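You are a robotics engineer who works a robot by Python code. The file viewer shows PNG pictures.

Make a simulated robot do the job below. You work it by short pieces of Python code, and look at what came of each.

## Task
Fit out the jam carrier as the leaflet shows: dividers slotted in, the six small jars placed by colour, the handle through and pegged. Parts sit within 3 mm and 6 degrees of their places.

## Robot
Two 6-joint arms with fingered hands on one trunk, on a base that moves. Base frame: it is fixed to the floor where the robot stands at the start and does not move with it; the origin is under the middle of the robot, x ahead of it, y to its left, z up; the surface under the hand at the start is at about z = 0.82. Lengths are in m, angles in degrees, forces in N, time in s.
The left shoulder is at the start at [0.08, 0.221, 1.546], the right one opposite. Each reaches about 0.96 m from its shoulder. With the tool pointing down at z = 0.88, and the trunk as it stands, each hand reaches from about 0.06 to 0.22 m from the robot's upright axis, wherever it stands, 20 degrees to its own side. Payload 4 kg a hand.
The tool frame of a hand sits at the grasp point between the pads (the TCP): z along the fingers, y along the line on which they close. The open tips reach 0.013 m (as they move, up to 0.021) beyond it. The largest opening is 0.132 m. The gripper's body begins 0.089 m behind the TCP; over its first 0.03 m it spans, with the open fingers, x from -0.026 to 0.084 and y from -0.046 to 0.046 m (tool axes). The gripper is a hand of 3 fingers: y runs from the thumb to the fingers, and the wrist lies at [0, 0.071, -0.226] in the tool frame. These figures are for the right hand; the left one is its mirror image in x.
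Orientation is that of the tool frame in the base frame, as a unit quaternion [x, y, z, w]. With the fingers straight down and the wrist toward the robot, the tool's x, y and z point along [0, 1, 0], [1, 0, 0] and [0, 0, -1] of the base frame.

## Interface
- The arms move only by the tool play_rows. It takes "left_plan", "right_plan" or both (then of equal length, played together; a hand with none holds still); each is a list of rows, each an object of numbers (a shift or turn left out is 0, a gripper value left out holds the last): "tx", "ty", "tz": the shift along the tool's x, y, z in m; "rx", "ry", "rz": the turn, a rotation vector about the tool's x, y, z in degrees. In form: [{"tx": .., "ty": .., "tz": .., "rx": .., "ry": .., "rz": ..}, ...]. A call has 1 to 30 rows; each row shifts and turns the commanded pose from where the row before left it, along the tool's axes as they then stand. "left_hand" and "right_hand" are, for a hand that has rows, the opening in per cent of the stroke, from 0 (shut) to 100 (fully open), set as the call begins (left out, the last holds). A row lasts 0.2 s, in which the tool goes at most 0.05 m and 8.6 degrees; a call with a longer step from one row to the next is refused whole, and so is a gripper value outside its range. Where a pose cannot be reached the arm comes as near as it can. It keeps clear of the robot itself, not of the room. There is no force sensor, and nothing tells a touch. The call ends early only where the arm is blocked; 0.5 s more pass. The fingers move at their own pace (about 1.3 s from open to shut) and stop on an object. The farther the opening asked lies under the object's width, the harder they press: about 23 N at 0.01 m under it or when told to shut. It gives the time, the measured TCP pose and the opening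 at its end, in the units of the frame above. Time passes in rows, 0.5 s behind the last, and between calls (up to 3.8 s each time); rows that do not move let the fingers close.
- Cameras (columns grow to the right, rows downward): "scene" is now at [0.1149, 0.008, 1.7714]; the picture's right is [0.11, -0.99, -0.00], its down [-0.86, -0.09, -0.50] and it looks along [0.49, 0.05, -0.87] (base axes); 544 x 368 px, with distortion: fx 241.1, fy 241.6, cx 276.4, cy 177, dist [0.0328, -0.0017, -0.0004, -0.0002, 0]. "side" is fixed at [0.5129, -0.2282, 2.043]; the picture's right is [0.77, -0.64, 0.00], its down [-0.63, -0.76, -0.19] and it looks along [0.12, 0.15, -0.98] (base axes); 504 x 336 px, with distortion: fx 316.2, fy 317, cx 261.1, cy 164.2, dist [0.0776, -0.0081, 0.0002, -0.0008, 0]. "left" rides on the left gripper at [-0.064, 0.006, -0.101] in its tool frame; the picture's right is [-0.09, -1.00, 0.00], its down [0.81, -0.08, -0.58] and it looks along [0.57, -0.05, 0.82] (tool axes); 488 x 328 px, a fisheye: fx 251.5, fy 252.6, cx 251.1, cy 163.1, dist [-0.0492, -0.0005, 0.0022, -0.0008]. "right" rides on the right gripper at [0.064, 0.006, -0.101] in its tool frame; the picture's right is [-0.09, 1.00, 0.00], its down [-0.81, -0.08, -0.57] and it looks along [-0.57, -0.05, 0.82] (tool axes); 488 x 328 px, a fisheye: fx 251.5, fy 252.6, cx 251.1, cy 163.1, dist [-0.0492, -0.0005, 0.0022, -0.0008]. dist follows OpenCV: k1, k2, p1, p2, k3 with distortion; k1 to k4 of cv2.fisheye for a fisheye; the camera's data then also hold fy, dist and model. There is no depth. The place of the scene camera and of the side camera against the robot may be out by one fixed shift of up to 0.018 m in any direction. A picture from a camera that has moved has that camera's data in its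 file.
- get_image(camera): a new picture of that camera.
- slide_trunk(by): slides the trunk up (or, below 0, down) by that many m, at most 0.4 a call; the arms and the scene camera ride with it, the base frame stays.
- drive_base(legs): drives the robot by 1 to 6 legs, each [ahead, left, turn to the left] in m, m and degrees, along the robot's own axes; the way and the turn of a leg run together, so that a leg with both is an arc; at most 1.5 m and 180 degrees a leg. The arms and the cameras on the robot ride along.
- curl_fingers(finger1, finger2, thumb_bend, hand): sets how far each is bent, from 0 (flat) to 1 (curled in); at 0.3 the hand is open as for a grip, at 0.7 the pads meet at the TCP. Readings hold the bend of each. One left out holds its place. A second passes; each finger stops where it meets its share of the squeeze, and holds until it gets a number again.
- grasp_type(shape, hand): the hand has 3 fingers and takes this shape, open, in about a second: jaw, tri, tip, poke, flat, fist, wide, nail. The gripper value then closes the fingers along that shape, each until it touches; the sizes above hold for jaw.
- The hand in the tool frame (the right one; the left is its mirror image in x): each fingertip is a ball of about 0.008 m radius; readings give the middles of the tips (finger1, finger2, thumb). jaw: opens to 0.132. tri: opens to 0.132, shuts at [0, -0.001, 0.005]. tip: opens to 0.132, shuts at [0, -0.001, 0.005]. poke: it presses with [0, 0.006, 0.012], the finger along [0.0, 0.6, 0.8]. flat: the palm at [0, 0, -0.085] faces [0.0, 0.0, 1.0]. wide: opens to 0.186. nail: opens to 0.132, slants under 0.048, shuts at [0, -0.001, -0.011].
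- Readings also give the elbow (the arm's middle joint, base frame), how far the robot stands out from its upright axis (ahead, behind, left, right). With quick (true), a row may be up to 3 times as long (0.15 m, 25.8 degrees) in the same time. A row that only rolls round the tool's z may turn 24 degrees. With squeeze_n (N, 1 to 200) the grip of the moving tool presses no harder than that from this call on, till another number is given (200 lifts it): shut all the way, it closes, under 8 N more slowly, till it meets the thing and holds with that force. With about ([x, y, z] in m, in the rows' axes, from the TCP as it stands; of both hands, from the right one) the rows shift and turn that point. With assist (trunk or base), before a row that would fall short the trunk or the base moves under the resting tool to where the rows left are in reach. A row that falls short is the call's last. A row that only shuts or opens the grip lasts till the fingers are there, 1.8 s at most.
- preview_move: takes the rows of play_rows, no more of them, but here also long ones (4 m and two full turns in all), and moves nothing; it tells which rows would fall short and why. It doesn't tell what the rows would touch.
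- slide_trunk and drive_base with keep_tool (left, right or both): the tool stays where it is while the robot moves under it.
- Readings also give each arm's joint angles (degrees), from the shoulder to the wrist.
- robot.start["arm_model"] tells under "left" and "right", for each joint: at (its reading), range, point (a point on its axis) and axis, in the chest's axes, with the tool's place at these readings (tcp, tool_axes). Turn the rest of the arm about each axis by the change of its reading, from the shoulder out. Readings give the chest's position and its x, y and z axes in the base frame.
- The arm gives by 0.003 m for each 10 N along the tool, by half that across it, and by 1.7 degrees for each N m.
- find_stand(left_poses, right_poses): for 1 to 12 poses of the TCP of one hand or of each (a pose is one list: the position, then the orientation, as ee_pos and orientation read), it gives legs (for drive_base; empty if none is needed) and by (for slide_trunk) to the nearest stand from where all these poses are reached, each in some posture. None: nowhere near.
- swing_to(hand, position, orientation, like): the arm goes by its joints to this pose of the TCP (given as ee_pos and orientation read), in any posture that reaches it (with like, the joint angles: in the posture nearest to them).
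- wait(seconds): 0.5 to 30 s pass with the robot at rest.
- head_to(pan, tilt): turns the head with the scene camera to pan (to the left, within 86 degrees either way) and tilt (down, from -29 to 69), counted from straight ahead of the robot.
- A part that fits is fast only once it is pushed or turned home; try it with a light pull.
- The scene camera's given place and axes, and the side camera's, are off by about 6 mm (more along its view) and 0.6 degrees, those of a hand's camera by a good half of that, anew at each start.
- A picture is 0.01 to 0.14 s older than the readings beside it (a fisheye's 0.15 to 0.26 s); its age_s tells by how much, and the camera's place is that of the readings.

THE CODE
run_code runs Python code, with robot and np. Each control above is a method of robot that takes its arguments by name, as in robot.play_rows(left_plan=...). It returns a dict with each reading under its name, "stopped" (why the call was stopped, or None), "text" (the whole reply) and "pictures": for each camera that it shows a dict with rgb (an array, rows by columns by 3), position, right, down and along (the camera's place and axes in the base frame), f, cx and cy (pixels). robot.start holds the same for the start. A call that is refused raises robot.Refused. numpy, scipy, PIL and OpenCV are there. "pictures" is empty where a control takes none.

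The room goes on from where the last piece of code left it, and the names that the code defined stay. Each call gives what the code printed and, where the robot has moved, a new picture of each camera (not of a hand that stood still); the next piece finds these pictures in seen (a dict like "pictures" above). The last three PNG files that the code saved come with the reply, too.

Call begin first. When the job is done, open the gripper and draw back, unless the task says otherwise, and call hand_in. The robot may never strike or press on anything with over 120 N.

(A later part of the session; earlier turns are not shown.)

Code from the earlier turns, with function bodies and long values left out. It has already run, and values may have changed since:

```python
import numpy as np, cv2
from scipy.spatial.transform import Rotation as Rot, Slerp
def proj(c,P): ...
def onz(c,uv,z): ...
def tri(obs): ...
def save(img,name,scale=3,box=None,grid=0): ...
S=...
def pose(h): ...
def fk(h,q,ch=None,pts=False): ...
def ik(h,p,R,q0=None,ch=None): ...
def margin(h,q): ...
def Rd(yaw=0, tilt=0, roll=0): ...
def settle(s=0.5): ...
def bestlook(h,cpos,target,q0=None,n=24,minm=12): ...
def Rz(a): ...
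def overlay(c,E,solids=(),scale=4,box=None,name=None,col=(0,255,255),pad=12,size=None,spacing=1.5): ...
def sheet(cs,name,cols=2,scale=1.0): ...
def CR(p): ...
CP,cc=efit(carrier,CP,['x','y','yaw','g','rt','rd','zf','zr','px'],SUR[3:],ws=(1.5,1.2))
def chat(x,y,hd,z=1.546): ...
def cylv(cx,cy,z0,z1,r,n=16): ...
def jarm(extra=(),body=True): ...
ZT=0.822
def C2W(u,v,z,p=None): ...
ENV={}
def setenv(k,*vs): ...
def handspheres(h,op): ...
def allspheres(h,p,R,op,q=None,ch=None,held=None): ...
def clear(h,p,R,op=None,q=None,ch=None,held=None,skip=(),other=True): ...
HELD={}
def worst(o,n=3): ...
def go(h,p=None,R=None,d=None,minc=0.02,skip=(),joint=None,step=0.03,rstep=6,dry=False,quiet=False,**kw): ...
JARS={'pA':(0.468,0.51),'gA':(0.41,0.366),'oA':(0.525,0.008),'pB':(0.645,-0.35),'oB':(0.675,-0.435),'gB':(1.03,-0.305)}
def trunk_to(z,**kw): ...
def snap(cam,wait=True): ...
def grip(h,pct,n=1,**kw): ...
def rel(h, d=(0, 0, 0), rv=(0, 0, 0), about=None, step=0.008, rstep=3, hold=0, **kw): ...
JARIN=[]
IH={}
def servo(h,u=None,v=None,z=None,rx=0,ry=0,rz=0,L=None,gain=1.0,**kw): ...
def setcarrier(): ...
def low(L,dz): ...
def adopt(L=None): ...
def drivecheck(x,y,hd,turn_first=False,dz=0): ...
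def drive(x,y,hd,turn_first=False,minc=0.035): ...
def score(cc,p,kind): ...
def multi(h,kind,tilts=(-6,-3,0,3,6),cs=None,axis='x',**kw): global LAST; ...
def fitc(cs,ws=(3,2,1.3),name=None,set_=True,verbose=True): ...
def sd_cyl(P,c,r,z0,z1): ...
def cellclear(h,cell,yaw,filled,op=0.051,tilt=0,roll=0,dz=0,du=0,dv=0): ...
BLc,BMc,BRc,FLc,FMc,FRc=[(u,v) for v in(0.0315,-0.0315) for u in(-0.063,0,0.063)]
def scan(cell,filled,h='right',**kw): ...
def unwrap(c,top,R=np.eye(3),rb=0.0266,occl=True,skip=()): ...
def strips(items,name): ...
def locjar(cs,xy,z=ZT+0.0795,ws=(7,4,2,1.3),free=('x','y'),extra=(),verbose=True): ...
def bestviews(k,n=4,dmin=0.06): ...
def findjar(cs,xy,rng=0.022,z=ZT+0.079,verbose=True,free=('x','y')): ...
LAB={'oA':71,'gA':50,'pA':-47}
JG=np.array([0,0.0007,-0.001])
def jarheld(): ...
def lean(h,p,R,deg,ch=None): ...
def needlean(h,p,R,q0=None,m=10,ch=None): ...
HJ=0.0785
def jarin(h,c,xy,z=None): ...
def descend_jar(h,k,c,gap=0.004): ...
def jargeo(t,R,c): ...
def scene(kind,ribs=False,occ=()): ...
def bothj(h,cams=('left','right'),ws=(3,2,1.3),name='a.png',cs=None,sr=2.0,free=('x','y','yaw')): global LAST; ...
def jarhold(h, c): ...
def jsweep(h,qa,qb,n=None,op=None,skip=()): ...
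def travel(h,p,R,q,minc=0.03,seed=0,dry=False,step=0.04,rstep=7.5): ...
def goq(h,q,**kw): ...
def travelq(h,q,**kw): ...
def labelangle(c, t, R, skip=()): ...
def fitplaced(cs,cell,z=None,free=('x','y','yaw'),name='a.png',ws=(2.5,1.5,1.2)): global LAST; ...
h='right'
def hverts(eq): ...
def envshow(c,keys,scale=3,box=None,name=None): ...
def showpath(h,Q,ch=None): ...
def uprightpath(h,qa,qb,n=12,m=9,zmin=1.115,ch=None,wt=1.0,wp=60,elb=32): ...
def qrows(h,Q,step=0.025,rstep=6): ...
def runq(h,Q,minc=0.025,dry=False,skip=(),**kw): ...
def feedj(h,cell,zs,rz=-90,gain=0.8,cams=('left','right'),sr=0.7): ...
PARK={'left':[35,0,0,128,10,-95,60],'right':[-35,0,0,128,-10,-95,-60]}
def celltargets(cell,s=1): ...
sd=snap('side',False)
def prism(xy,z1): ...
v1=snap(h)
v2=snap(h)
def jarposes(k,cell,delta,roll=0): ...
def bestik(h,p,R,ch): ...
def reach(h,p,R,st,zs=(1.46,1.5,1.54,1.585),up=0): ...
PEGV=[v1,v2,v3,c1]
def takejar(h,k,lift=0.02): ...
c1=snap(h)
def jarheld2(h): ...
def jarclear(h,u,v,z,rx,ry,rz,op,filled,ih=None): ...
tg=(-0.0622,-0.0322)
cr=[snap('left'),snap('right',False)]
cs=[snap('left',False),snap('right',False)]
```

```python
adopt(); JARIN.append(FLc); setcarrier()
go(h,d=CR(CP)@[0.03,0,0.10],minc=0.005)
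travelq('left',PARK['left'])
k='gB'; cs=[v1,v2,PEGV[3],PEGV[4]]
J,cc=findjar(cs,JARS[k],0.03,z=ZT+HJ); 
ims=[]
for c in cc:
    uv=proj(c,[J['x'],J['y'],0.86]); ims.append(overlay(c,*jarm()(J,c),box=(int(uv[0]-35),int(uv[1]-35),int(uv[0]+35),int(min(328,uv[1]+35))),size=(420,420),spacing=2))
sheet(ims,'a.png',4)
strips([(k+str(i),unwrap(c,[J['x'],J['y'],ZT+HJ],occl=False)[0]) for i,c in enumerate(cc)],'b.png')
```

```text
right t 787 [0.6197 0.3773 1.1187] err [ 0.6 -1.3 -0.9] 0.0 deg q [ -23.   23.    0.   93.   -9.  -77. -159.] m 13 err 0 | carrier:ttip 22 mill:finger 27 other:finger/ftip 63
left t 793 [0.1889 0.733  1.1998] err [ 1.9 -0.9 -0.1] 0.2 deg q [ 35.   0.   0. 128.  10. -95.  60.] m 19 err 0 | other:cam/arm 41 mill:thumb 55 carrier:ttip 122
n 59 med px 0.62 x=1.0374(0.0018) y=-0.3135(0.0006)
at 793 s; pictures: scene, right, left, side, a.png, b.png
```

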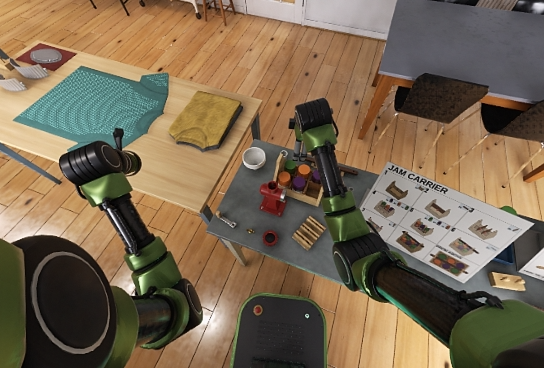

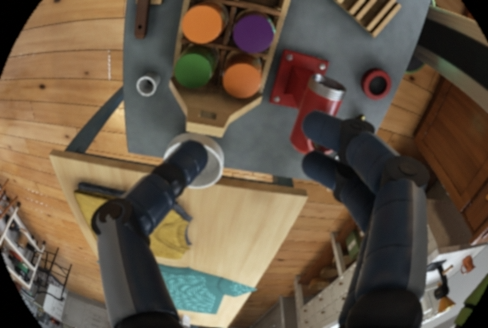

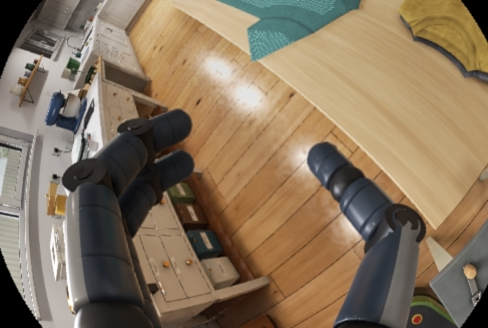

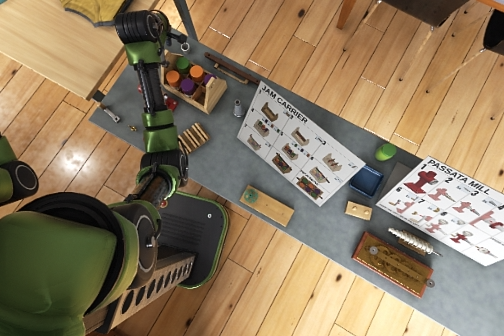

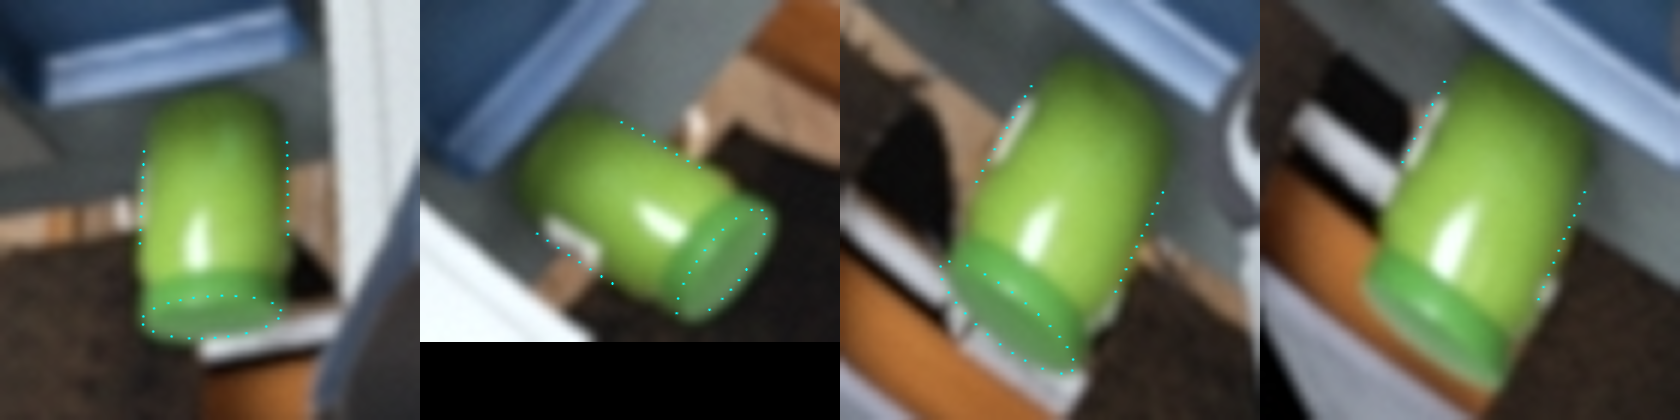

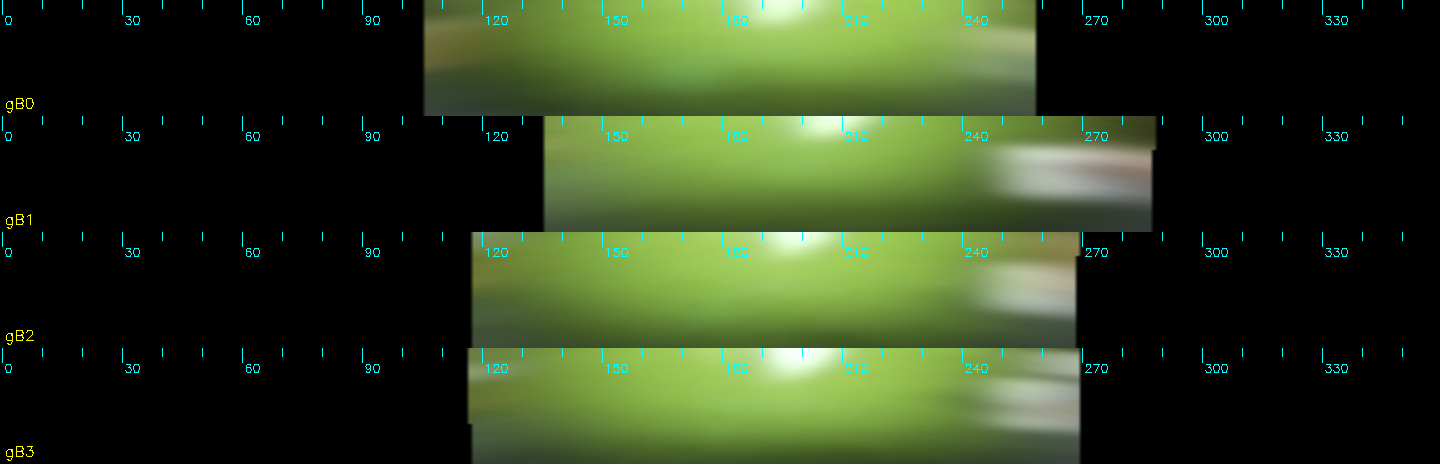

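```python
JARS[k]=(1.038,-0.3135); LAB[k]=-57; setenv(k,cylv(*JARS[k],ZT,ZT+HJ,0.027))
res=[]
for x,y,hd in [(0.30,-0.18,20),(0.32,-0.18,20),(0.28,-0.10,20),(0.36,-0.30,20),(0.30,-0.15,35),(0.26,-0.08,35),(0.34,-0.25,35)]:
    for z in (1.5,1.54,1.585):
        ch=chat(x,y,hd,z)
        for yaw in range(70,171,20):
            R=Rd(yaw,1); p=np.array([*JARS[k],ZT+HJ])-R@JG
            q,e=ik(h,p,R,[10,30,0,50,-30,-60,-110],ch)
            if e>1: continue
            o=clear(h,p,R,0.08,q,ch,skip=(k,)); q2,e2=ik(h,p+[0,0,0.25],R,q,ch)
            res.append((min(v[0] for v in o.values()),(x,y,hd,z,yaw),q.round(0),round(e2),q2.round(0),worst(o)))
res.sort(key=lambda a:-a[0])
for r in res[:14]: print(r[1:])
```

```text
((0.32, -0.18, 20, 1.5, 70), array([  9.,  44.,   0.,  30., -33., -95., -56.]), 65, array([   9.,   38.,    0.,   79.,  -45., -115.,  -88.]), 'leaflet2:thumb 7 leaflet:arm 17 tray:ttip 23')
((0.36, -0.3, 20, 1.5, 70), array([  -3.,   42.,    0.,   34.,  -28., -103.,  -47.]), 71, array([  -2.,   76.,    0.,    2.,  -30., -115.,  -55.]), 'leaflet2:thumb 7 leaflet:arm 16 tray:ttip 23')
((0.3, -0.15, 35, 1.54, 70), array([ 31.,  38.,   0.,  34., -35., -90., -61.]), 41, array([  31.,   32.,    0.,   84.,  -44., -115.,  -91.]), 'leaflet2:thumb 7 leaflet:arm 20 tray:ttip 23')
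((0.26, -0.08, 35, 1.5, 70), array([ 38.,  49.,   0.,  20., -37., -84., -64.]), 24, array([  38.,   43.,    0.,   72.,  -44., -115.,  -96.]), 'leaflet2:thumb 7 tray:ttip 23 leaflet:arm 24')
((0.34, -0.25, 35, 1.54, 70), array([  21.,   31.,    0.,   46.,  -32., -100.,  -55.]), 75, array([  21.,   24.,    0.,   95.,  -44., -115.,  -85.]), 'leaflet2:thumb 7 leaflet:arm 9 tray:ttip 23')
((0.34, -0.25, 35, 1.585, 70), array([ 21.,  38.,   0.,  24., -31., -88., -47.]), 56, array([  21.,   24.,    0.,   88.,  -41., -115.,  -79.]), 'leaflet2:thumb 7 tray:ttip 23 leaflet:arm 29')
((0.3, -0.18, 20, 1.54, 130), array([  10.,   33.,    0.,   42.,  -39.,  -60., -105.]), 0, array([  10.,   33.,    0.,   84.,  -33.,  -95., -130.]), 'leaflet2:thumb 3 leaflet:arm 5 tray:ftip 24')
((0.32, -0.18, 20, 1.585, 130), array([  9.,  33.,   0.,  34., -43., -54., -98.]), 0, array([   9.,   28.,    0.,   85.,  -33.,  -92., -127.]), 'leaflet2:thumb 3 leaflet:arm 9 tray:ftip 24')
((0.28, -0.1, 20, 1.54, 130), array([  18.,   37.,    0.,   36.,  -38.,  -53., -110.]), 0, array([  18.,   35.,    0.,   81.,  -30.,  -90., -135.]), 'leaflet2:thumb 3 leaflet:arm 6 tray:ftip 24')
((0.36, -0.3, 20, 1.585, 130), array([ -4.,  33.,   0.,  35., -43., -63., -87.]), 0, array([  -4.,   28.,    0.,   86.,  -38.,  -99., -117.]), 'leaflet2:thumb 3 leaflet:arm 10 tray:ftip 24')
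((0.3, -0.15, 35, 1.585, 130), array([  32.,   25.,    0.,   48.,  -38.,  -54., -109.]), 0, array([  32.,   24.,    0.,   93.,  -30.,  -90., -135.]), 'leaflet2:thumb 3 leaflet:arm 6 tray:ftip 24')
((0.26, -0.08, 35, 1.585, 130), array([  40.,   38.,    0.,   25.,  -42.,  -42., -108.]), 0, array([  40.,   30.,    0.,   83.,  -27.,  -84., -139.]), 'leaflet2:thumb 3 leaflet:arm 12 tray:ftip 24')
((0.34, -0.25, 35, 1.585, 130), array([  20.,   19.,    0.,   57.,  -40.,  -64., -101.]), 0, array([  20.,   20.,    0.,   98.,  -35.,  -98., -126.]), 'leaflet2:thumb 3 leaflet:arm 4 tray:ftip 24')
((0.28, -0.1, 20, 1.585, 150), array([  20.,   43.,    0.,   15.,  -40.,  -29., -120.]), 0, array([  20.,   31.,    0.,   81.,  -19.,  -78., -152.]), 'leaflet2:cam 3 leaflet:arm 7 tray:ftip 17')
at 793 s; pictures: none, as the robot has not moved
```

```python
trunk_to(1.585); grip(h,100)
qh=np.array([0,-15,0,135,-20,-80,-110.]); print(fk(h,qh)[0])
travelq(h,qh)
print(worst(drivecheck(0.30,-0.15,35),4))
```

```text
chest [0.1197, 0.0315, 1.5845]
[0.6154 0.117  1.1497]
right t 798 [0.6174 0.1158 1.1503] err [ 2.  -1.2  0.6] 0.3 deg q [   0.  -15.    0.  135.  -20.  -80. -110.] m 12 err 0 | leaflet:ttip 81 mill:ftip 118 carrier:ftip 120
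leaflet:r-ttip 37 edge:trunk 92 legL:base 142 carrier:r-ftip 151
at 798 s; pictures: scene, right, left, side
```

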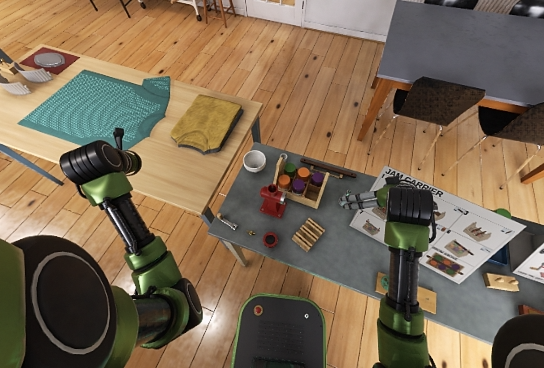

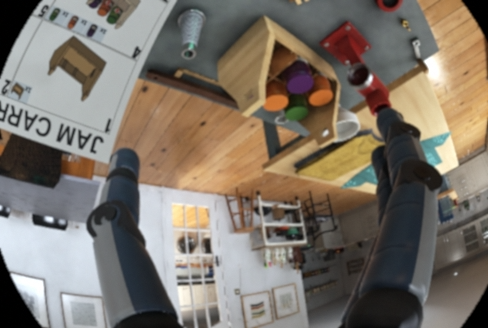

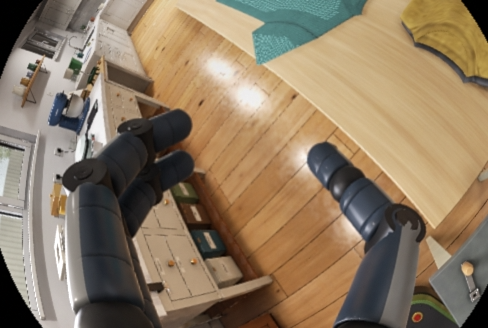

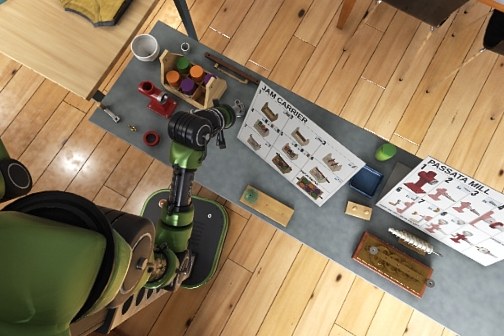

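```python
qh=np.array([0,-3,0,133,-20,-85,-110.]); print(fk(h,qh)[0]); goq(h,qh)
drive(0.30,-0.15,35,minc=0.06)
G=[]
for cp,tg in (((0.80,-0.36,1.30),(1.0,-0.35,0.95)),((0.93,-0.17,1.30),(1.0,-0.35,0.95))):
    b=bestlook(h,cp,tg); print(b[0],b[2].round(0),worst(clear(h,b[0],b[1],None,b[2])))
    travel(h,*b,minc=0.04); G.append(snap(h))
save(G[0],'a.png',3,grid=20); save(G[1],'b.png',3,grid=20)
```

```text
[0.6705 0.1532 1.2117]
right t 800 [0.6694 0.1545 1.212 ] err [-1.1  1.3  0.3] 0.5 deg q [   0.   -3.    0.  133.  -20.  -85. -110.] m 12 err 0 | leaflet:ttip 99 carrier:ftip 150 mill:ftip 182
drive edge:trunk 92 leaflet:r-ftip 101 legL:base 142
base [0.2977, -0.1491, 35.0] chest [0.302, -0.1482, 1.585]
[ 0.8565 -0.3613  1.1944] [  24.   -5.    0.  131.  -52.  -89. -149.] leaflet:ftip 77 leaflet2:ttip 150 gearbox:ftip 204
right t 805 [ 0.855  -0.361   1.1934] err [-1.5  0.3 -1. ] 0.3 deg q [  24.   -5.    0.  131.  -52.  -89. -149.] m 14 err 0 | leaflet:ftip 54 leaflet2:ttip 102 gearbox:ftip 204
[ 0.9477 -0.228   1.1967] [   5.   24.    0.   80.  -80. -103. -150.] leaflet:ftip 53 leaflet2:ttip 110 gB:ftip 250
right t 808 [ 0.9506 -0.2268  1.195 ] err [ 2.9  1.2 -1.7] 0.1 deg q [   5.   24.    0.   80.  -80. -103. -151.] m 11 err 0 | leaflet:ftip 53 leaflet2:ttip 110 gB:ftip 250
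at 809 s; pictures: scene, right, left, side, a.png, b.png
```

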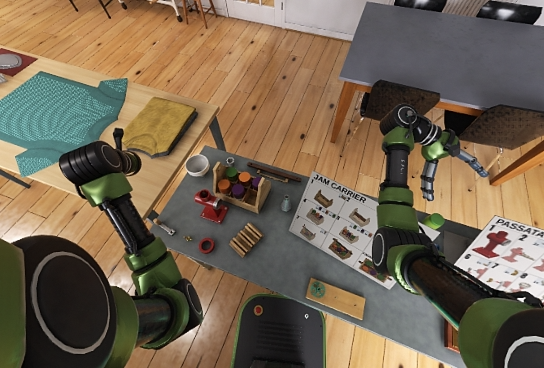

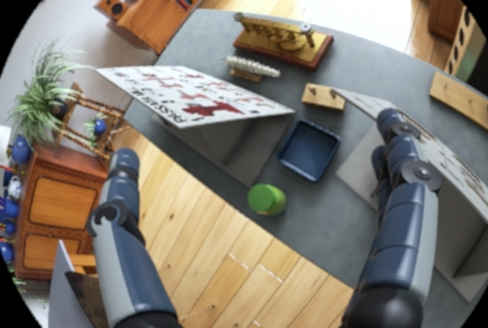

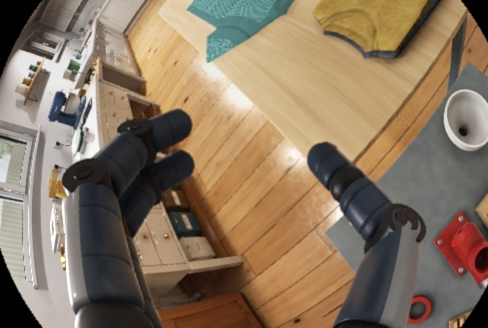

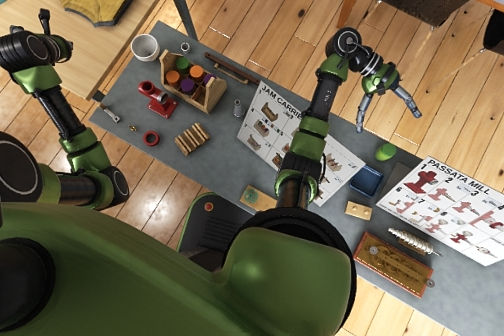

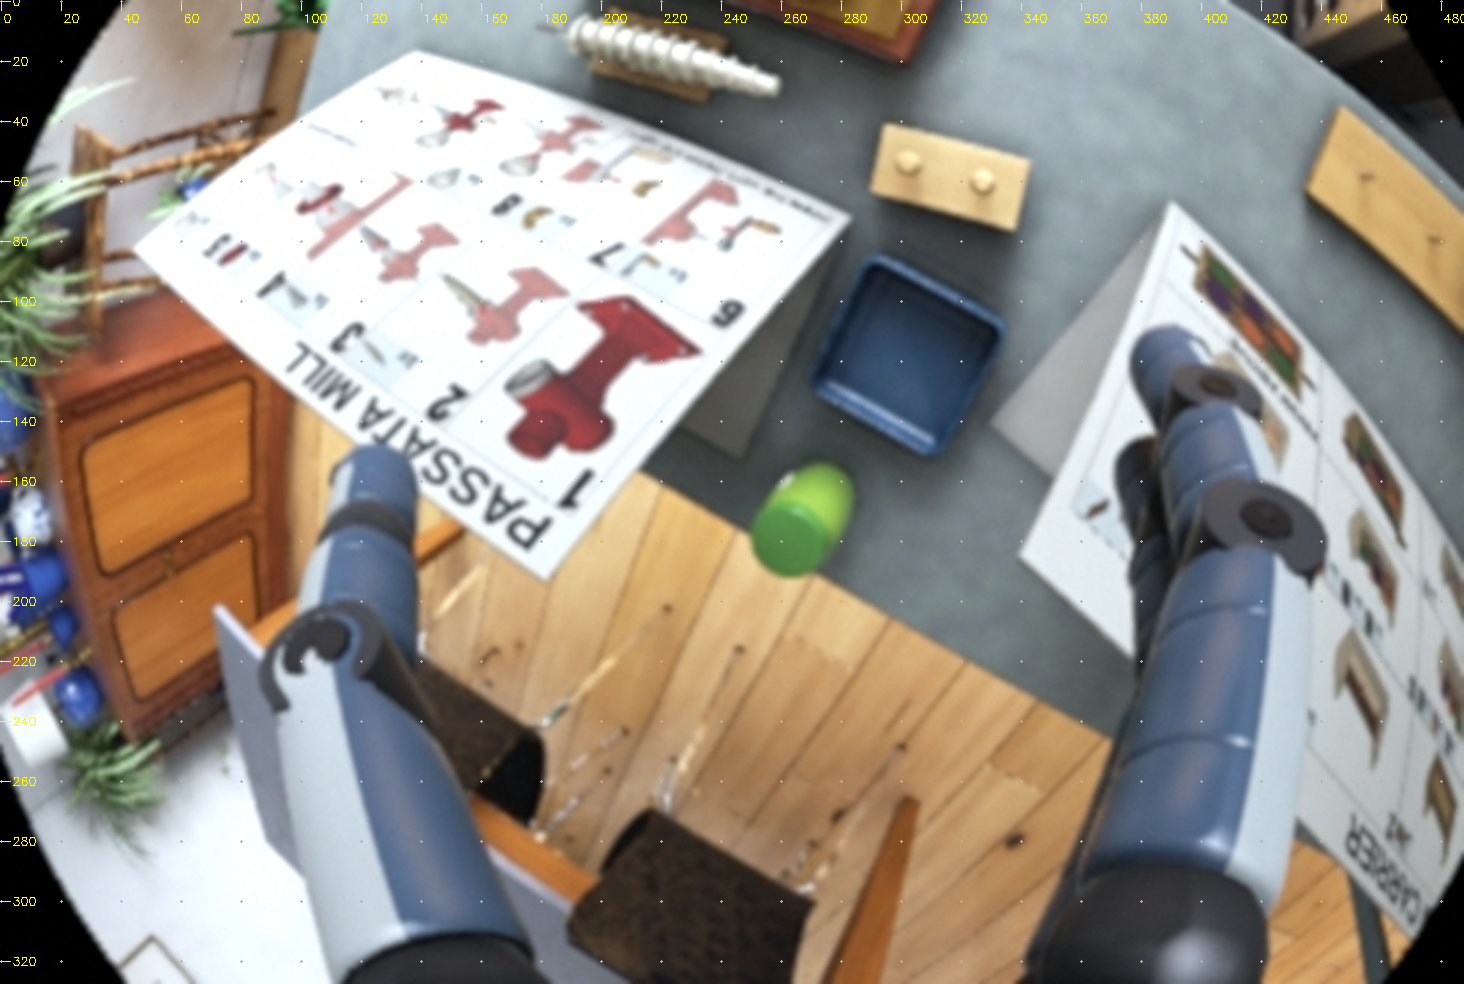

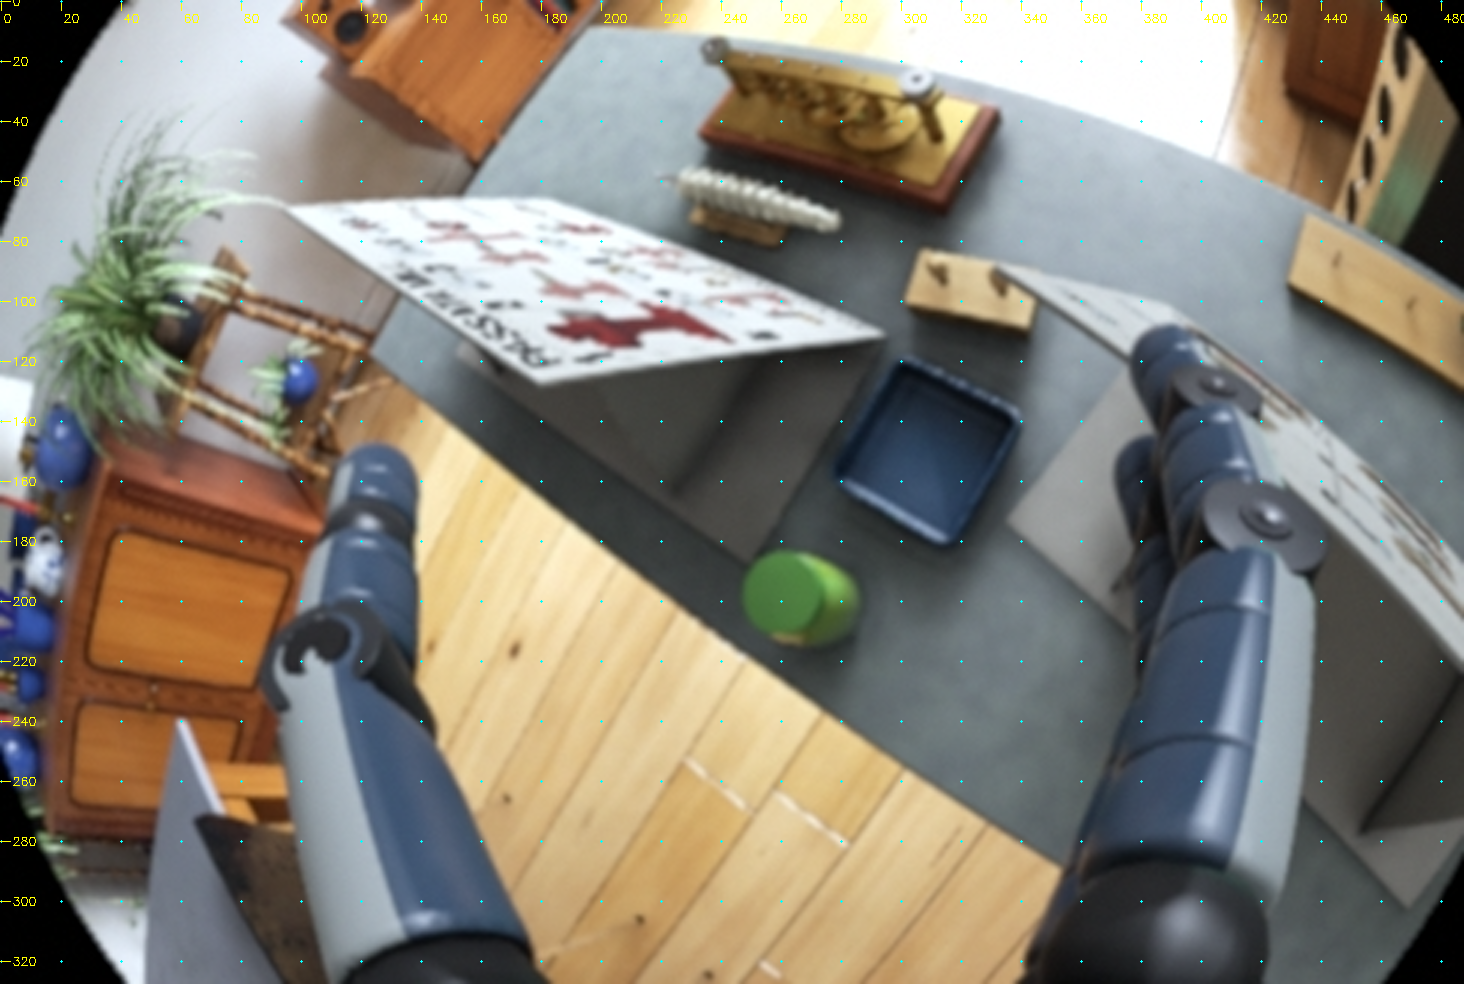

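```python
def T2(a,b,n): 
    P,r=tri([(G[0],(np.array(a)+.5)/3-.5),(G[1],(np.array(b)+.5)/3-.5)]); print(n,P.round(4),np.round(r,1)); return P
pTL=T2((548,581),(540,384),'pass TL'); pBL=T2((852,216),(885,335),'pass BL'); pTR=T2((133,247),(283,207),'pass TR'); pBR=T2((414,50),(552,199),'pass BR')
jTR=T2((1018,554),(992,264),'jam TR'); jBR=T2((1171,201),(1171,304),'jam BR')
T2((990,423),(1006,518),'jam base'); print(onz(G[0],(738/3,459/3),0.824),onz(G[1],(672/3,496/3),0.825),onz(G[1],(755/3,358/3),0.825),onz(G[1],(1360/3,833/3),0.825))
J,cc=findjar(G,JARS[k],0.012,z=ZT+HJ); JARS[k]=(J['x'],J['y']); setenv(k,cylv(*JARS[k],ZT,ZT+HJ,0.027))
PEGV+=G
```

```text
pass TL [ 1.0239 -0.385   1.0842] [0. 0.]
pass BL [ 0.8826 -0.4381  0.8229] [0.3 0.3]
pass TR [ 1.1634 -0.7809  1.0852] [0.1 0.1]
pass BR [ 1.0221 -0.8319  0.826 ] [0.9 0.7]
jam TR [ 0.8665 -0.2856  1.0849] [0. 0.]
jam BR [ 0.7168 -0.3096  0.8254] [0.8 0.7]
jam base [ 0.9062 -0.2787  0.8253] [0.3 0.3]
[ 1.0641 -0.3724  0.824 ] [ 1.0825 -0.4543  0.825 ] [ 0.9672 -0.4964  0.825 ] [0.8418 0.0536 0.825 ]
n 35 med px 0.19 x=1.0362(0.0006) y=-0.3137(0.0006)
at 809 s; pictures: none, as the robot has not moved
```

```python
def leafenv(name,BL,BR,TL,TR):
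    e=(BR-BL); e[2]=0; e/=np.linalg.norm(e); n=np.array([-e[1],e[0],0]); nb=np.cross(e,TL-BL); nb/=np.linalg.norm(nb)
    board=np.array([P+s*0.003*nb for P in(BL,BR,TL,TR) for s in(-1,1)])
    base=np.array([P+n*d+[0,0,z] for P in(BL,BR) for d in(0,0.195) for z in(-0.003,0.004)])
    gus=np.array([P for A,B,s in((BL,TL,1),(BR,TR,-1)) for P in(A+e*s*0.075,B+e*s*0.075,A+e*s*0.075+n*0.195)])
    setenv(name,board,base,gus)
leafenv('leaflet2',pBL,pBR,pTL,pTR)
w=np.array([-0.0655,0.4148,0]); leafenv('leaflet',jBR+w,jBR,jTR+w,jTR)
sc=snap('scene',False)
sheet([envshow(G[0],['leaflet','leaflet2','tray'],1.7),envshow(G[1],['leaflet','leaflet2','tray'],1.7)],'a.png'); envshow(sd,['leaflet','leaflet2'],3,None,'b.png')
res=[]
for x,y,hd in [(0.302,-0.148,35),(0.32,-0.16,35),(0.32,-0.18,20),(0.28,-0.10,20),(0.34,-0.25,35)]:
    for z in (1.54,1.585):
        ch=chat(x,y,hd,z)
        for yaw in range(80,191,15):
          for roll in (-6,0,6):
            R=Rd(yaw,1,roll); p=np.array([*JARS[k],ZT+HJ])-R@JG
            q,e=ik(h,p,R,[20,30,0,50,-30,-60,-110],ch)
            if e>1 or margin(h,q)<8: continue
            o=clear(h,p,R,0.07,q,ch,skip=(k,'tray')); q2,e2=ik(h,p+[0,0,0.25],R,q,ch)
            res.append((min(v[0] for v in o.values()),(x,y,hd,z,yaw,roll),q.round(0),round(e2),q2.round(0),worst(o)))
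res.sort(key=lambda a:-a[0])
for r in res[:10]: print(r[1:])
print()
for r in [r for r in res if r[1][0]==0.302][:8]: print(r[1:])
```

```text
((0.34, -0.25, 35, 1.585, 110, 6), array([ 19.,  30.,   0.,  39., -41., -76., -84.]), 0, array([  19.,   26.,    0.,   88.,  -43., -111., -113.]), 'leaflet:arm 25 leaflet2:arm 30 table:ftip 64')
((0.34, -0.25, 35, 1.585, 95, 0), array([ 19.,  28.,   0.,  43., -39., -82., -70.]), 4, array([  19.,   25.,    0.,   90.,  -43., -115.,  -99.]), 'leaflet:arm 24 leaflet2:palm 25 table:ttip 65')
((0.32, -0.18, 20, 1.585, 125, 0), array([  9.,  35.,   0.,  31., -43., -57., -92.]), 0, array([   9.,   29.,    0.,   85.,  -35.,  -94., -123.]), 'leaflet:arm 21 leaflet2:arm 29 table:ttip 65')
((0.34, -0.25, 35, 1.585, 125, 6), array([ 19.,  25.,   0.,  47., -42., -69., -97.]), 0, array([  19.,   24.,    0.,   92.,  -40., -103., -125.]), 'leaflet:arm 21 leaflet2:arm 34 table:ftip 64')
((0.34, -0.25, 35, 1.585, 80, 0), array([ 20.,  33.,   0.,  34., -35., -87., -57.]), 36, array([  20.,   24.,    0.,   89.,  -43., -115.,  -88.]), 'leaflet:arm 21 leaflet2:palm 21 table:ttip 65')
((0.34, -0.25, 35, 1.585, 80, -6), array([ 19.,  27.,   0.,  44., -37., -87., -55.]), 24, array([  19.,   22.,    0.,   93.,  -44., -115.,  -84.]), 'leaflet:arm 21 leaflet2:palm 21 table:ftip 64')
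((0.32, -0.18, 20, 1.585, 110, -6), array([  9.,  32.,   0.,  35., -43., -63., -78.]), 0, array([   9.,   28.,    0.,   86.,  -38.,  -99., -108.]), 'leaflet2:palm 19 leaflet:arm 21 table:ftip 64')
((0.32, -0.18, 20, 1.54, 95, 0), array([  9.,  39.,   0.,  32., -40., -79., -73.]), 0, array([   9.,   36.,    0.,   80.,  -43., -114., -102.]), 'leaflet:arm 18 leaflet2:palm 25 table:ttip 65')
((0.34, -0.25, 35, 1.585, 110, 0), array([ 19.,  24.,   0.,  50., -41., -75., -83.]), 0, array([  19.,   23.,    0.,   94.,  -41., -108., -111.]), 'leaflet:arm 18 leaflet2:palm 29 table:ttip 65')
((0.34, -0.25, 35, 1.585, 95, 6), array([ 20.,  36.,   0.,  28., -38., -81., -70.]), 14, array([  20.,   28.,    0.,   85.,  -43., -115., -102.]), 'leaflet:arm 18 leaflet2:arm 25 table:ftip 64')

((0.302, -0.148, 35, 1.585, 140, 0), array([  33.,   22.,    0.,   53.,  -34.,  -49., -122.]), 0, array([  33.,   22.,    0.,   96.,  -25.,  -87., -144.]), 'leaflet:arm 13 leaflet2:cam 14 table:ttip 65')
((0.302, -0.148, 35, 1.585, 125, -6), array([  34.,   21.,    0.,   55.,  -37.,  -53., -105.]), 0, array([  34.,   21.,    0.,   97.,  -29.,  -90., -129.]), 'leaflet:arm 9 leaflet2:palm 23 table:ftip 64')
((0.302, -0.148, 35, 1.585, 155, 6), array([  33.,   22.,    0.,   52.,  -31.,  -45., -138.]), 0, array([  33.,   22.,    0.,   95.,  -21.,  -84., -159.]), 'leaflet2:cam 7 leaflet:arm 8 table:ftip 64')
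((0.302, -0.148, 35, 1.585, 125, 0), array([  32.,   25.,    0.,   48.,  -40.,  -57., -105.]), 0, array([  32.,   24.,    0.,   93.,  -32.,  -93., -131.]), 'leaflet:arm 6 leaflet2:arm 29 table:ttip 65')
((0.302, -0.148, 35, 1.585, 170, 6), array([  34.,   20.,    0.,   56.,  -18.,  -39., -161.]), 5, array([  34.,   20.,    0.,   98.,  -13.,  -80., -172.]), 'leaflet:arm 6 leaflet2:cam 11 table:ftip 64')
((0.302, -0.148, 35, 1.585, 125, 6), array([  31.,   30.,    0.,   39.,  -43.,  -59., -104.]), 0, array([  31.,   27.,    0.,   88.,  -36.,  -95., -133.]), 'leaflet:arm 6 leaflet2:arm 34 table:ftip 64')
((0.302, -0.148, 35, 1.54, 125, 0), array([  32.,   22.,    0.,   61.,  -36.,  -65., -111.]), 0, array([  32.,   26.,    0.,   96.,  -33.,  -98., -134.]), 'leaflet:arm 6 leaflet2:arm 29 table:ttip 65')
((0.302, -0.148, 35, 1.585, 110, -6), array([ 32.,  23.,   0.,  50., -41., -62., -89.]), 0, array([  32.,   23.,    0.,   94.,  -36.,  -97., -116.]), 'leaflet:arm 5 leaflet2:palm 19 table:ftip 64')
at 809 s; pictures: a.png, b.png
```

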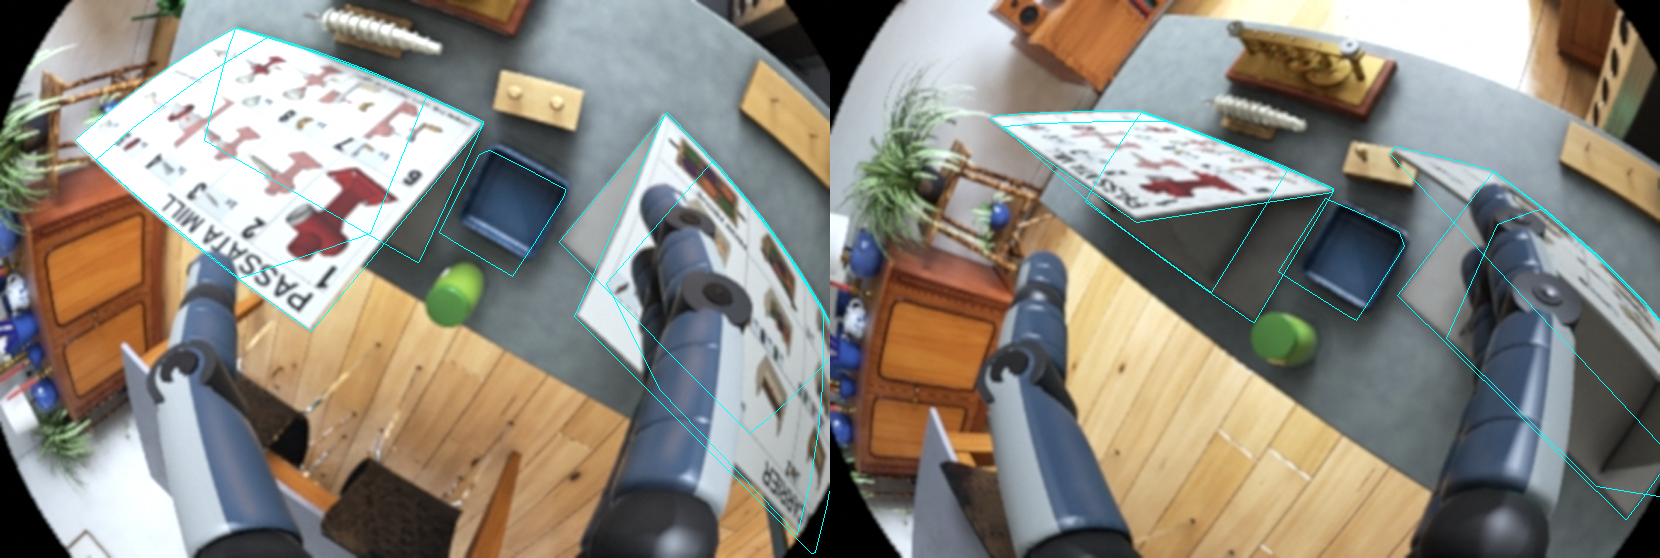

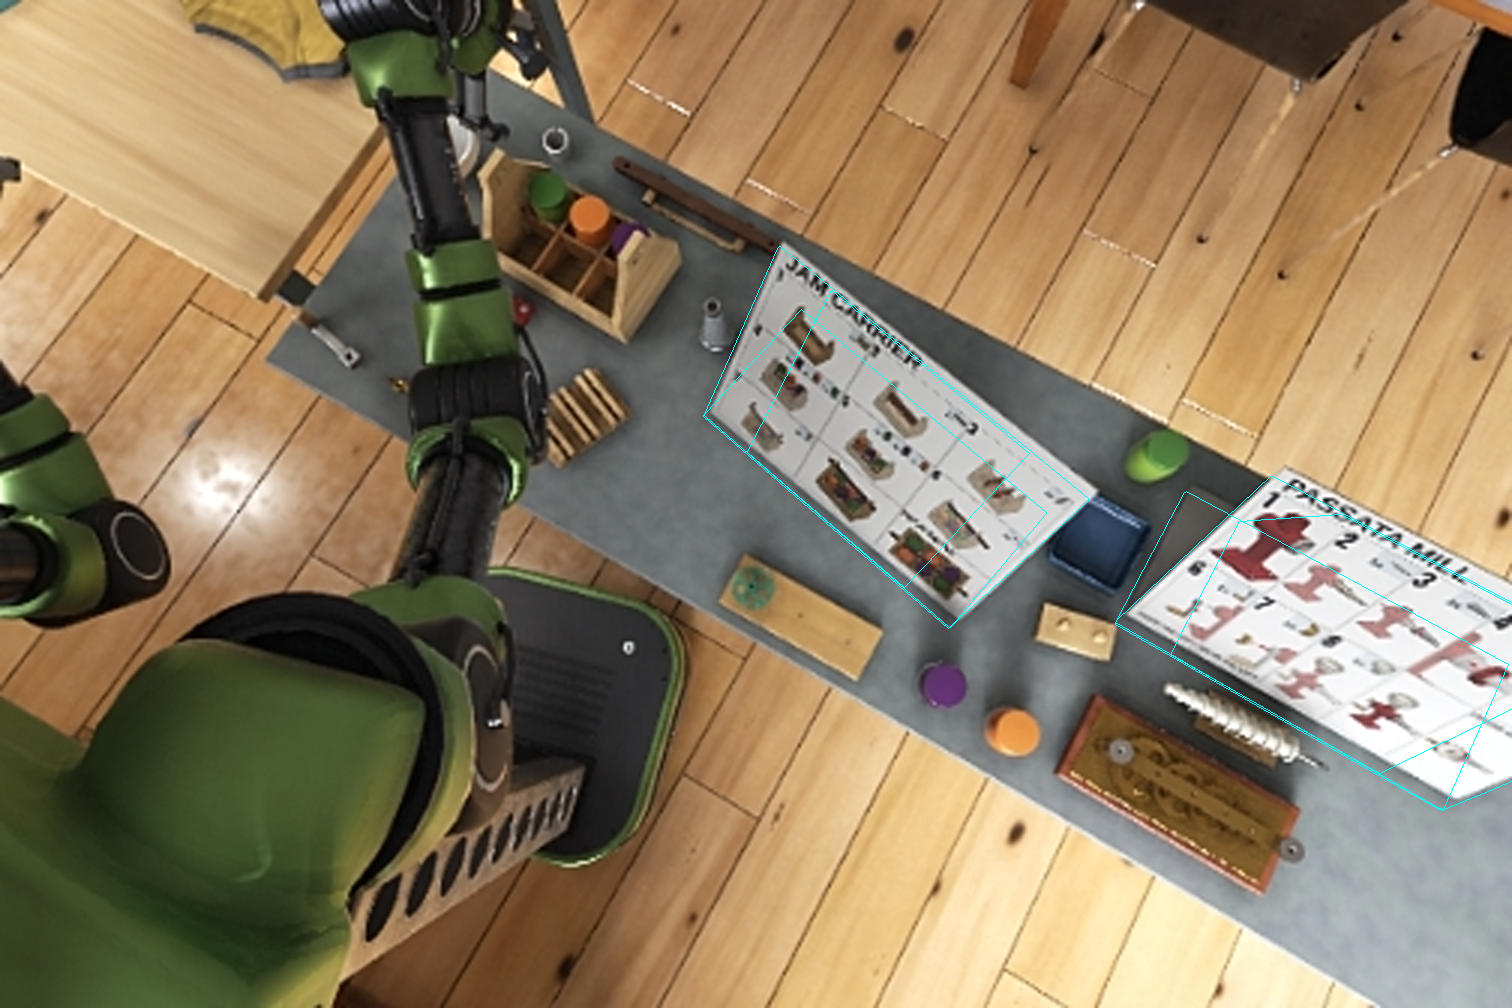

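```python
from scipy.spatial import cKDTree
def boardpts(BL,BR,TL,TR):
    return np.array([BL+(BR-BL)*a+(TL-BL)*b for a in np.linspace(0,1,85) for b in np.linspace(0,1,61)])
KT={'jam':cKDTree(boardpts(jBR+w,jBR,jTR+w,jTR)),'pas':cKDTree(boardpts(pBL,pBR,pTL,pTR))}
def leafclear(h,p,R,op,q,ch=None,held=None):
    P,r,nm=allspheres(h,p,R,op,None,ch,held); _,_,J_=fk(h,q,ch,pts=True); A=[P];B=[r]; nm=list(nm)
    for a,b,rad,n_ in((J_[1],J_[3],0.07,'upper'),(J_[3],J_[4],0.07,'elbow'),(J_[4],J_[5],0.055,'fore'),(J_[5],J_[6],0.055,'wr')):
        A.append(a+(b-a)*np.linspace(0,1,20)[:,None]); B.append(np.full(20,rad)); nm+=[n_]*20
    P=np.vstack(A); r=np.concatenate(B); o={}
    for k_,t in KT.items():
        d=t.query(P)[0]-r; i=d.argmin(); o[k_]=(d[i],nm[i])
    return o
print(np.round(fk(h,np.array([19,30,0,39,-41,-76,-84.]),chat(.34,-.25,35,1.585),pts=True)[2],3))
res=[]
for x,y,hd in [(0.302,-0.148,35),(0.33,-0.24,35),(0.35,-0.30,35),(0.38,-0.38,35),(0.42,-0.46,35),(0.40,-0.40,20),(0.35,-0.28,20)]:
    ch=chat(x,y,hd,1.585); best=[]
    for yaw in range(80,171,10):
          for roll in (0,6):
            R=Rd(yaw,1,roll); p=np.array([*JARS[k],ZT+HJ])-R@JG
            q,e=ik(h,p,R,[20,30,0,50,-30,-60,-110],ch)
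            if e>1 or margin(h,q)<12: continue
            o=leafclear(h,p,R,0.07,q,ch); q2,e2=ik(h,p+[0,0,0.2],R,q,ch)
            best.append((min(v[0] for v in o.values()),(x,y,hd,yaw,roll),q.round(0),round(e2),q2.round(0),worst(o)))
    best.sort(key=lambda a:-a[0])
    for r in best[:3]: print(r[1:])
```

```text
[[ 0.527 -0.388  1.689]
 [ 0.527 -0.388  1.585]
 [ 0.582 -0.373  1.488]
 [ 0.74  -0.327  1.28 ]
 [ 0.825 -0.302  1.206]
 [ 1.034 -0.242  1.124]
 [ 1.044 -0.286  1.07 ]]
((0.302, -0.148, 35, 110, 6), array([ 31.,  37.,   0.,  26., -44., -65., -88.]), 0, array([  31.,   28.,    0.,   78.,  -39.,  -97., -116.]), 'pas:wr 46 jam:fore 59')
((0.302, -0.148, 35, 120, 6), array([ 31.,  32.,   0.,  35., -43., -61., -99.]), 0, array([  31.,   26.,    0.,   81.,  -37.,  -92., -124.]), 'pas:cam 42 jam:fore 44')
((0.302, -0.148, 35, 90, 0), array([ 31.,  37.,   0.,  27., -41., -73., -70.]), 0, array([  31.,   28.,    0.,   78.,  -41., -104.,  -97.]), 'pas:wr 40 jam:fore 59')
((0.33, -0.24, 35, 110, 6), array([ 20.,  32.,   0.,  35., -41., -74., -84.]), 0, array([  20.,   26.,    0.,   81.,  -41., -104., -109.]), 'pas:wr 46 jam:fore 48')
((0.33, -0.24, 35, 100, 6), array([ 21.,  37.,   0.,  27., -40., -77., -74.]), 0, array([  21.,   27.,    0.,   78.,  -41., -109., -101.]), 'pas:wr 45 jam:fore 63')
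((0.33, -0.24, 35, 80, 0), array([ 21.,  36.,   0.,  29., -35., -84., -57.]), 8, array([  21.,   27.,    0.,   79.,  -40., -115.,  -82.]), 'pas:wr 40 jam:fore 61')
((0.35, -0.3, 35, 110, 6), array([ 14.,  32.,   0.,  36., -40., -78., -79.]), 0, array([  14.,   25.,    0.,   81.,  -41., -108., -104.]), 'pas:wr 46 jam:fore 50')
((0.35, -0.3, 35, 100, 6), array([ 14.,  36.,   0.,  28., -38., -81., -70.]), 0, array([  14.,   27.,    0.,   78.,  -41., -113.,  -96.]), 'pas:wr 45 jam:fore 64')
((0.35, -0.3, 35, 80, 0), array([ 15.,  35.,   0.,  30., -33., -88., -52.]), 25, array([  15.,   25.,    0.,   81.,  -39., -115.,  -77.]), 'pas:wr 40 jam:fore 62')
((0.38, -0.38, 35, 110, 6), array([  5.,  35.,   0.,  30., -38., -82., -71.]), 0, array([   5.,   27.,    0.,   79.,  -41., -113.,  -96.]), 'pas:wr 46 jam:fore 62')
((0.38, -0.38, 35, 100, 6), array([  5.,  41.,   0.,  19., -35., -82., -61.]), 14, array([   6.,   27.,    0.,   77.,  -40., -115.,  -89.]), 'pas:wr 45 jam:fore 79')
((0.38, -0.38, 35, 120, 6), array([  4.,  31.,   0.,  37., -40., -79., -80.]), 0, array([   4.,   25.,    0.,   82.,  -41., -108., -104.]), 'pas:cam 42 jam:fore 50')
((0.42, -0.46, 35, 120, 6), array([ -5.,  36.,   0.,  28., -38., -81., -70.]), 0, array([  -5.,   27.,    0.,   78.,  -41., -113.,  -96.]), 'pas:cam 42 jam:fore 67')
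((0.42, -0.46, 35, 90, 0), array([ -4.,  41.,   0.,  19., -29., -88., -42.]), 44, array([  -4.,   24.,    0.,   79.,  -36., -115.,  -69.]), 'pas:wr 40 jam:fore 82')
((0.42, -0.46, 35, 100, 0), array([ -5.,  35.,   0.,  30., -33., -88., -52.]), 24, array([  -5.,   25.,    0.,   80.,  -39., -115.,  -77.]), 'pas:wr 39 jam:fore 67')
((0.4, -0.4, 20, 130, 0), array([-15.,  38.,   0.,  25., -43., -67., -75.]), 0, array([ -15.,   28.,    0.,   77.,  -39.,  -99., -103.]), 'pas:cam 27 jam:fore 51')
((0.4, -0.4, 20, 170, 6), array([ -15.,   29.,    0.,   41.,  -40.,  -51., -116.]), 0, array([ -15.,   24.,    0.,   83.,  -30.,  -82., -140.]), 'pas:cam 16 jam:fore 35')
((0.4, -0.4, 20, 150, 6), array([-16.,  38.,   0.,  24., -45., -59., -93.]), 0, array([ -16.,   28.,    0.,   77.,  -37.,  -91., -122.]), 'pas:cam 14 jam:fore 48')
((0.35, -0.28, 20, 120, 0), array([ -2.,  37.,   0.,  27., -43., -65., -79.]), 0, array([  -2.,   28.,    0.,   78.,  -39.,  -97., -106.]), 'pas:wr 36 jam:fore 45')
((0.35, -0.28, 20, 130, 0), array([ -2.,  32.,   0.,  35., -43., -62., -89.]), 0, array([  -2.,   26.,    0.,   81.,  -37.,  -92., -114.]), 'pas:cam 27 jam:fore 35')
((0.35, -0.28, 20, 140, 6), array([ -2.,  37.,   0.,  27., -45., -58., -97.]), 0, array([  -2.,   27.,    0.,   78.,  -37.,  -90., -125.]), 'pas:cam 21 jam:fore 43')
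at 809 s; pictures: none, as the robot has not moved
```

```python
setenv('tray',prism([(0.855,-0.32),(0.89,-0.41),(0.985,-0.38),(0.955,-0.29)],0.87))
Rg=Rd(110,1,6); pg=np.array([*JARS[k],ZT+HJ])-Rg@JG
W=[pg+[0.0,0.05,0.29],pg+[0.0,0.05,0.2],pg+[0.0,0.045,0.12],pg+[0,0.03,0.07],pg+[0,0.0,0.04],pg]
q=np.array([31,28,0,85,-39,-100,-120.])
for a,b in zip(W[:-1],W[1:]):
    for s in (0,0.5,1) if b is W[-1] else (0,0.5):
        p_=a+(b-a)*s; q,e=ik(h,p_,Rg,q); print(p_.round(3),q.round(0),round(e),worst(leafclear(h,p_,Rg,0.075,q)),'|',worst(clear(h,p_,Rg,0.075,q),2))
```

```text
[ 1.036 -0.264  1.189] [  26.   33.    0.   85.  -42. -109. -120.] 0 pas:ttip 121 jam:elbow 153 | leaflet:arm 50 leaflet2:ttip 105
[ 1.036 -0.264  1.144] [  26.   30.    0.   81.  -41. -104. -116.] 0 pas:ttip 91 jam:elbow 133 | leaflet:arm 43 leaflet2:ttip 66
[ 1.036 -0.264  1.099] [  26.   29.    0.   76.  -40.  -99. -112.] 0 pas:ttip 74 jam:elbow 116 | leaflet:arm 35 leaflet2:thumb 48
[ 1.036 -0.267  1.059] [  26.   28.    0.   71.  -39.  -94. -108.] 0 pas:thumb 65 jam:elbow 102 | leaflet:arm 28 leaflet2:thumb 37
[ 1.036 -0.269  1.019] [  26.   28.    0.   64.  -39.  -89. -104.] 0 pas:thumb 63 jam:elbow 91 | leaflet:arm 20 leaflet2:thumb 44
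[ 1.036 -0.277  0.994] [  27.   28.    0.   59.  -39.  -85. -102.] 0 pas:thumb 67 jam:elbow 84 | leaflet:arm 15 leaflet2:thumb 47
[ 1.036 -0.284  0.969] [ 28.  29.   0.  53. -40. -81. -99.] 0 pas:palm 61 jam:fore 77 | leaflet:arm 10 leaflet2:palm 40
[ 1.036 -0.299  0.954] [ 29.  30.   0.  50. -40. -78. -98.] 0 pas:palm 48 jam:fore 70 | leaflet:arm 8 leaflet2:palm 26
[ 1.036 -0.314  0.939] [ 31.  31.   0.  46. -41. -74. -97.] 0 pas:palm 39 jam:fore 63 | leaflet:arm 5 leaflet2:palm 20
[ 1.036 -0.314  0.919] [ 31.  33.   0.  38. -42. -70. -94.] 0 pas:wr 46 jam:fore 58 | leaflet:arm -1 gB:ftip 12
[ 1.036 -0.314  0.899] [ 31.  37.   0.  27. -44. -65. -89.] 0 pas:wr 46 jam:fore 57 | leaflet:arm -5 gB:ftip 12
at 809 s; pictures: none, as the robot has not moved
```

```python
grip(h,58)
q,e=ik(h,W[0],Rg,[26,33,0,85,-42,-109,-120])
go(h,W[0]+[0,0,0.01],Rg,joint=q,minc=0.03)
go(h,W[1],Rg,minc=0.03,skip=('leaflet',),step=0.02)
go(h,W[2],Rg,minc=0.025,skip=('leaflet',),step=0.015)
c1=snap(h); J,cc=findjar([c1],JARS[k],0.008,z=ZT+HJ); JARS[k]=(J['x'],J['y'])
a=overlay(cc[0],*jarm()(J,cc[0]),scale=3,box=(0,0,488,328),name='a.png',spacing=3)
save(snap('scene',False),'b.png',5,(330,120,544,310))
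```

```text
Traceback (most recent call last):
  File "code172", line 3, in <module>
    go(h,W[0]+[0,0,0.01],Rg,joint=q,minc=0.03)
    ~~^^^^^^^^^^^^^^^^^^^^^^^^^^^^^^^^^^^^^^^^
RuntimeError: refused by my model: q [  26.   33.    0.   86.  -42. -110. -121.] m 5 err 0 | leaflet:arm 24 leaflet2:ttip 94 gearbox:ftip 229
at 810 s; pictures: scene, right, side
```

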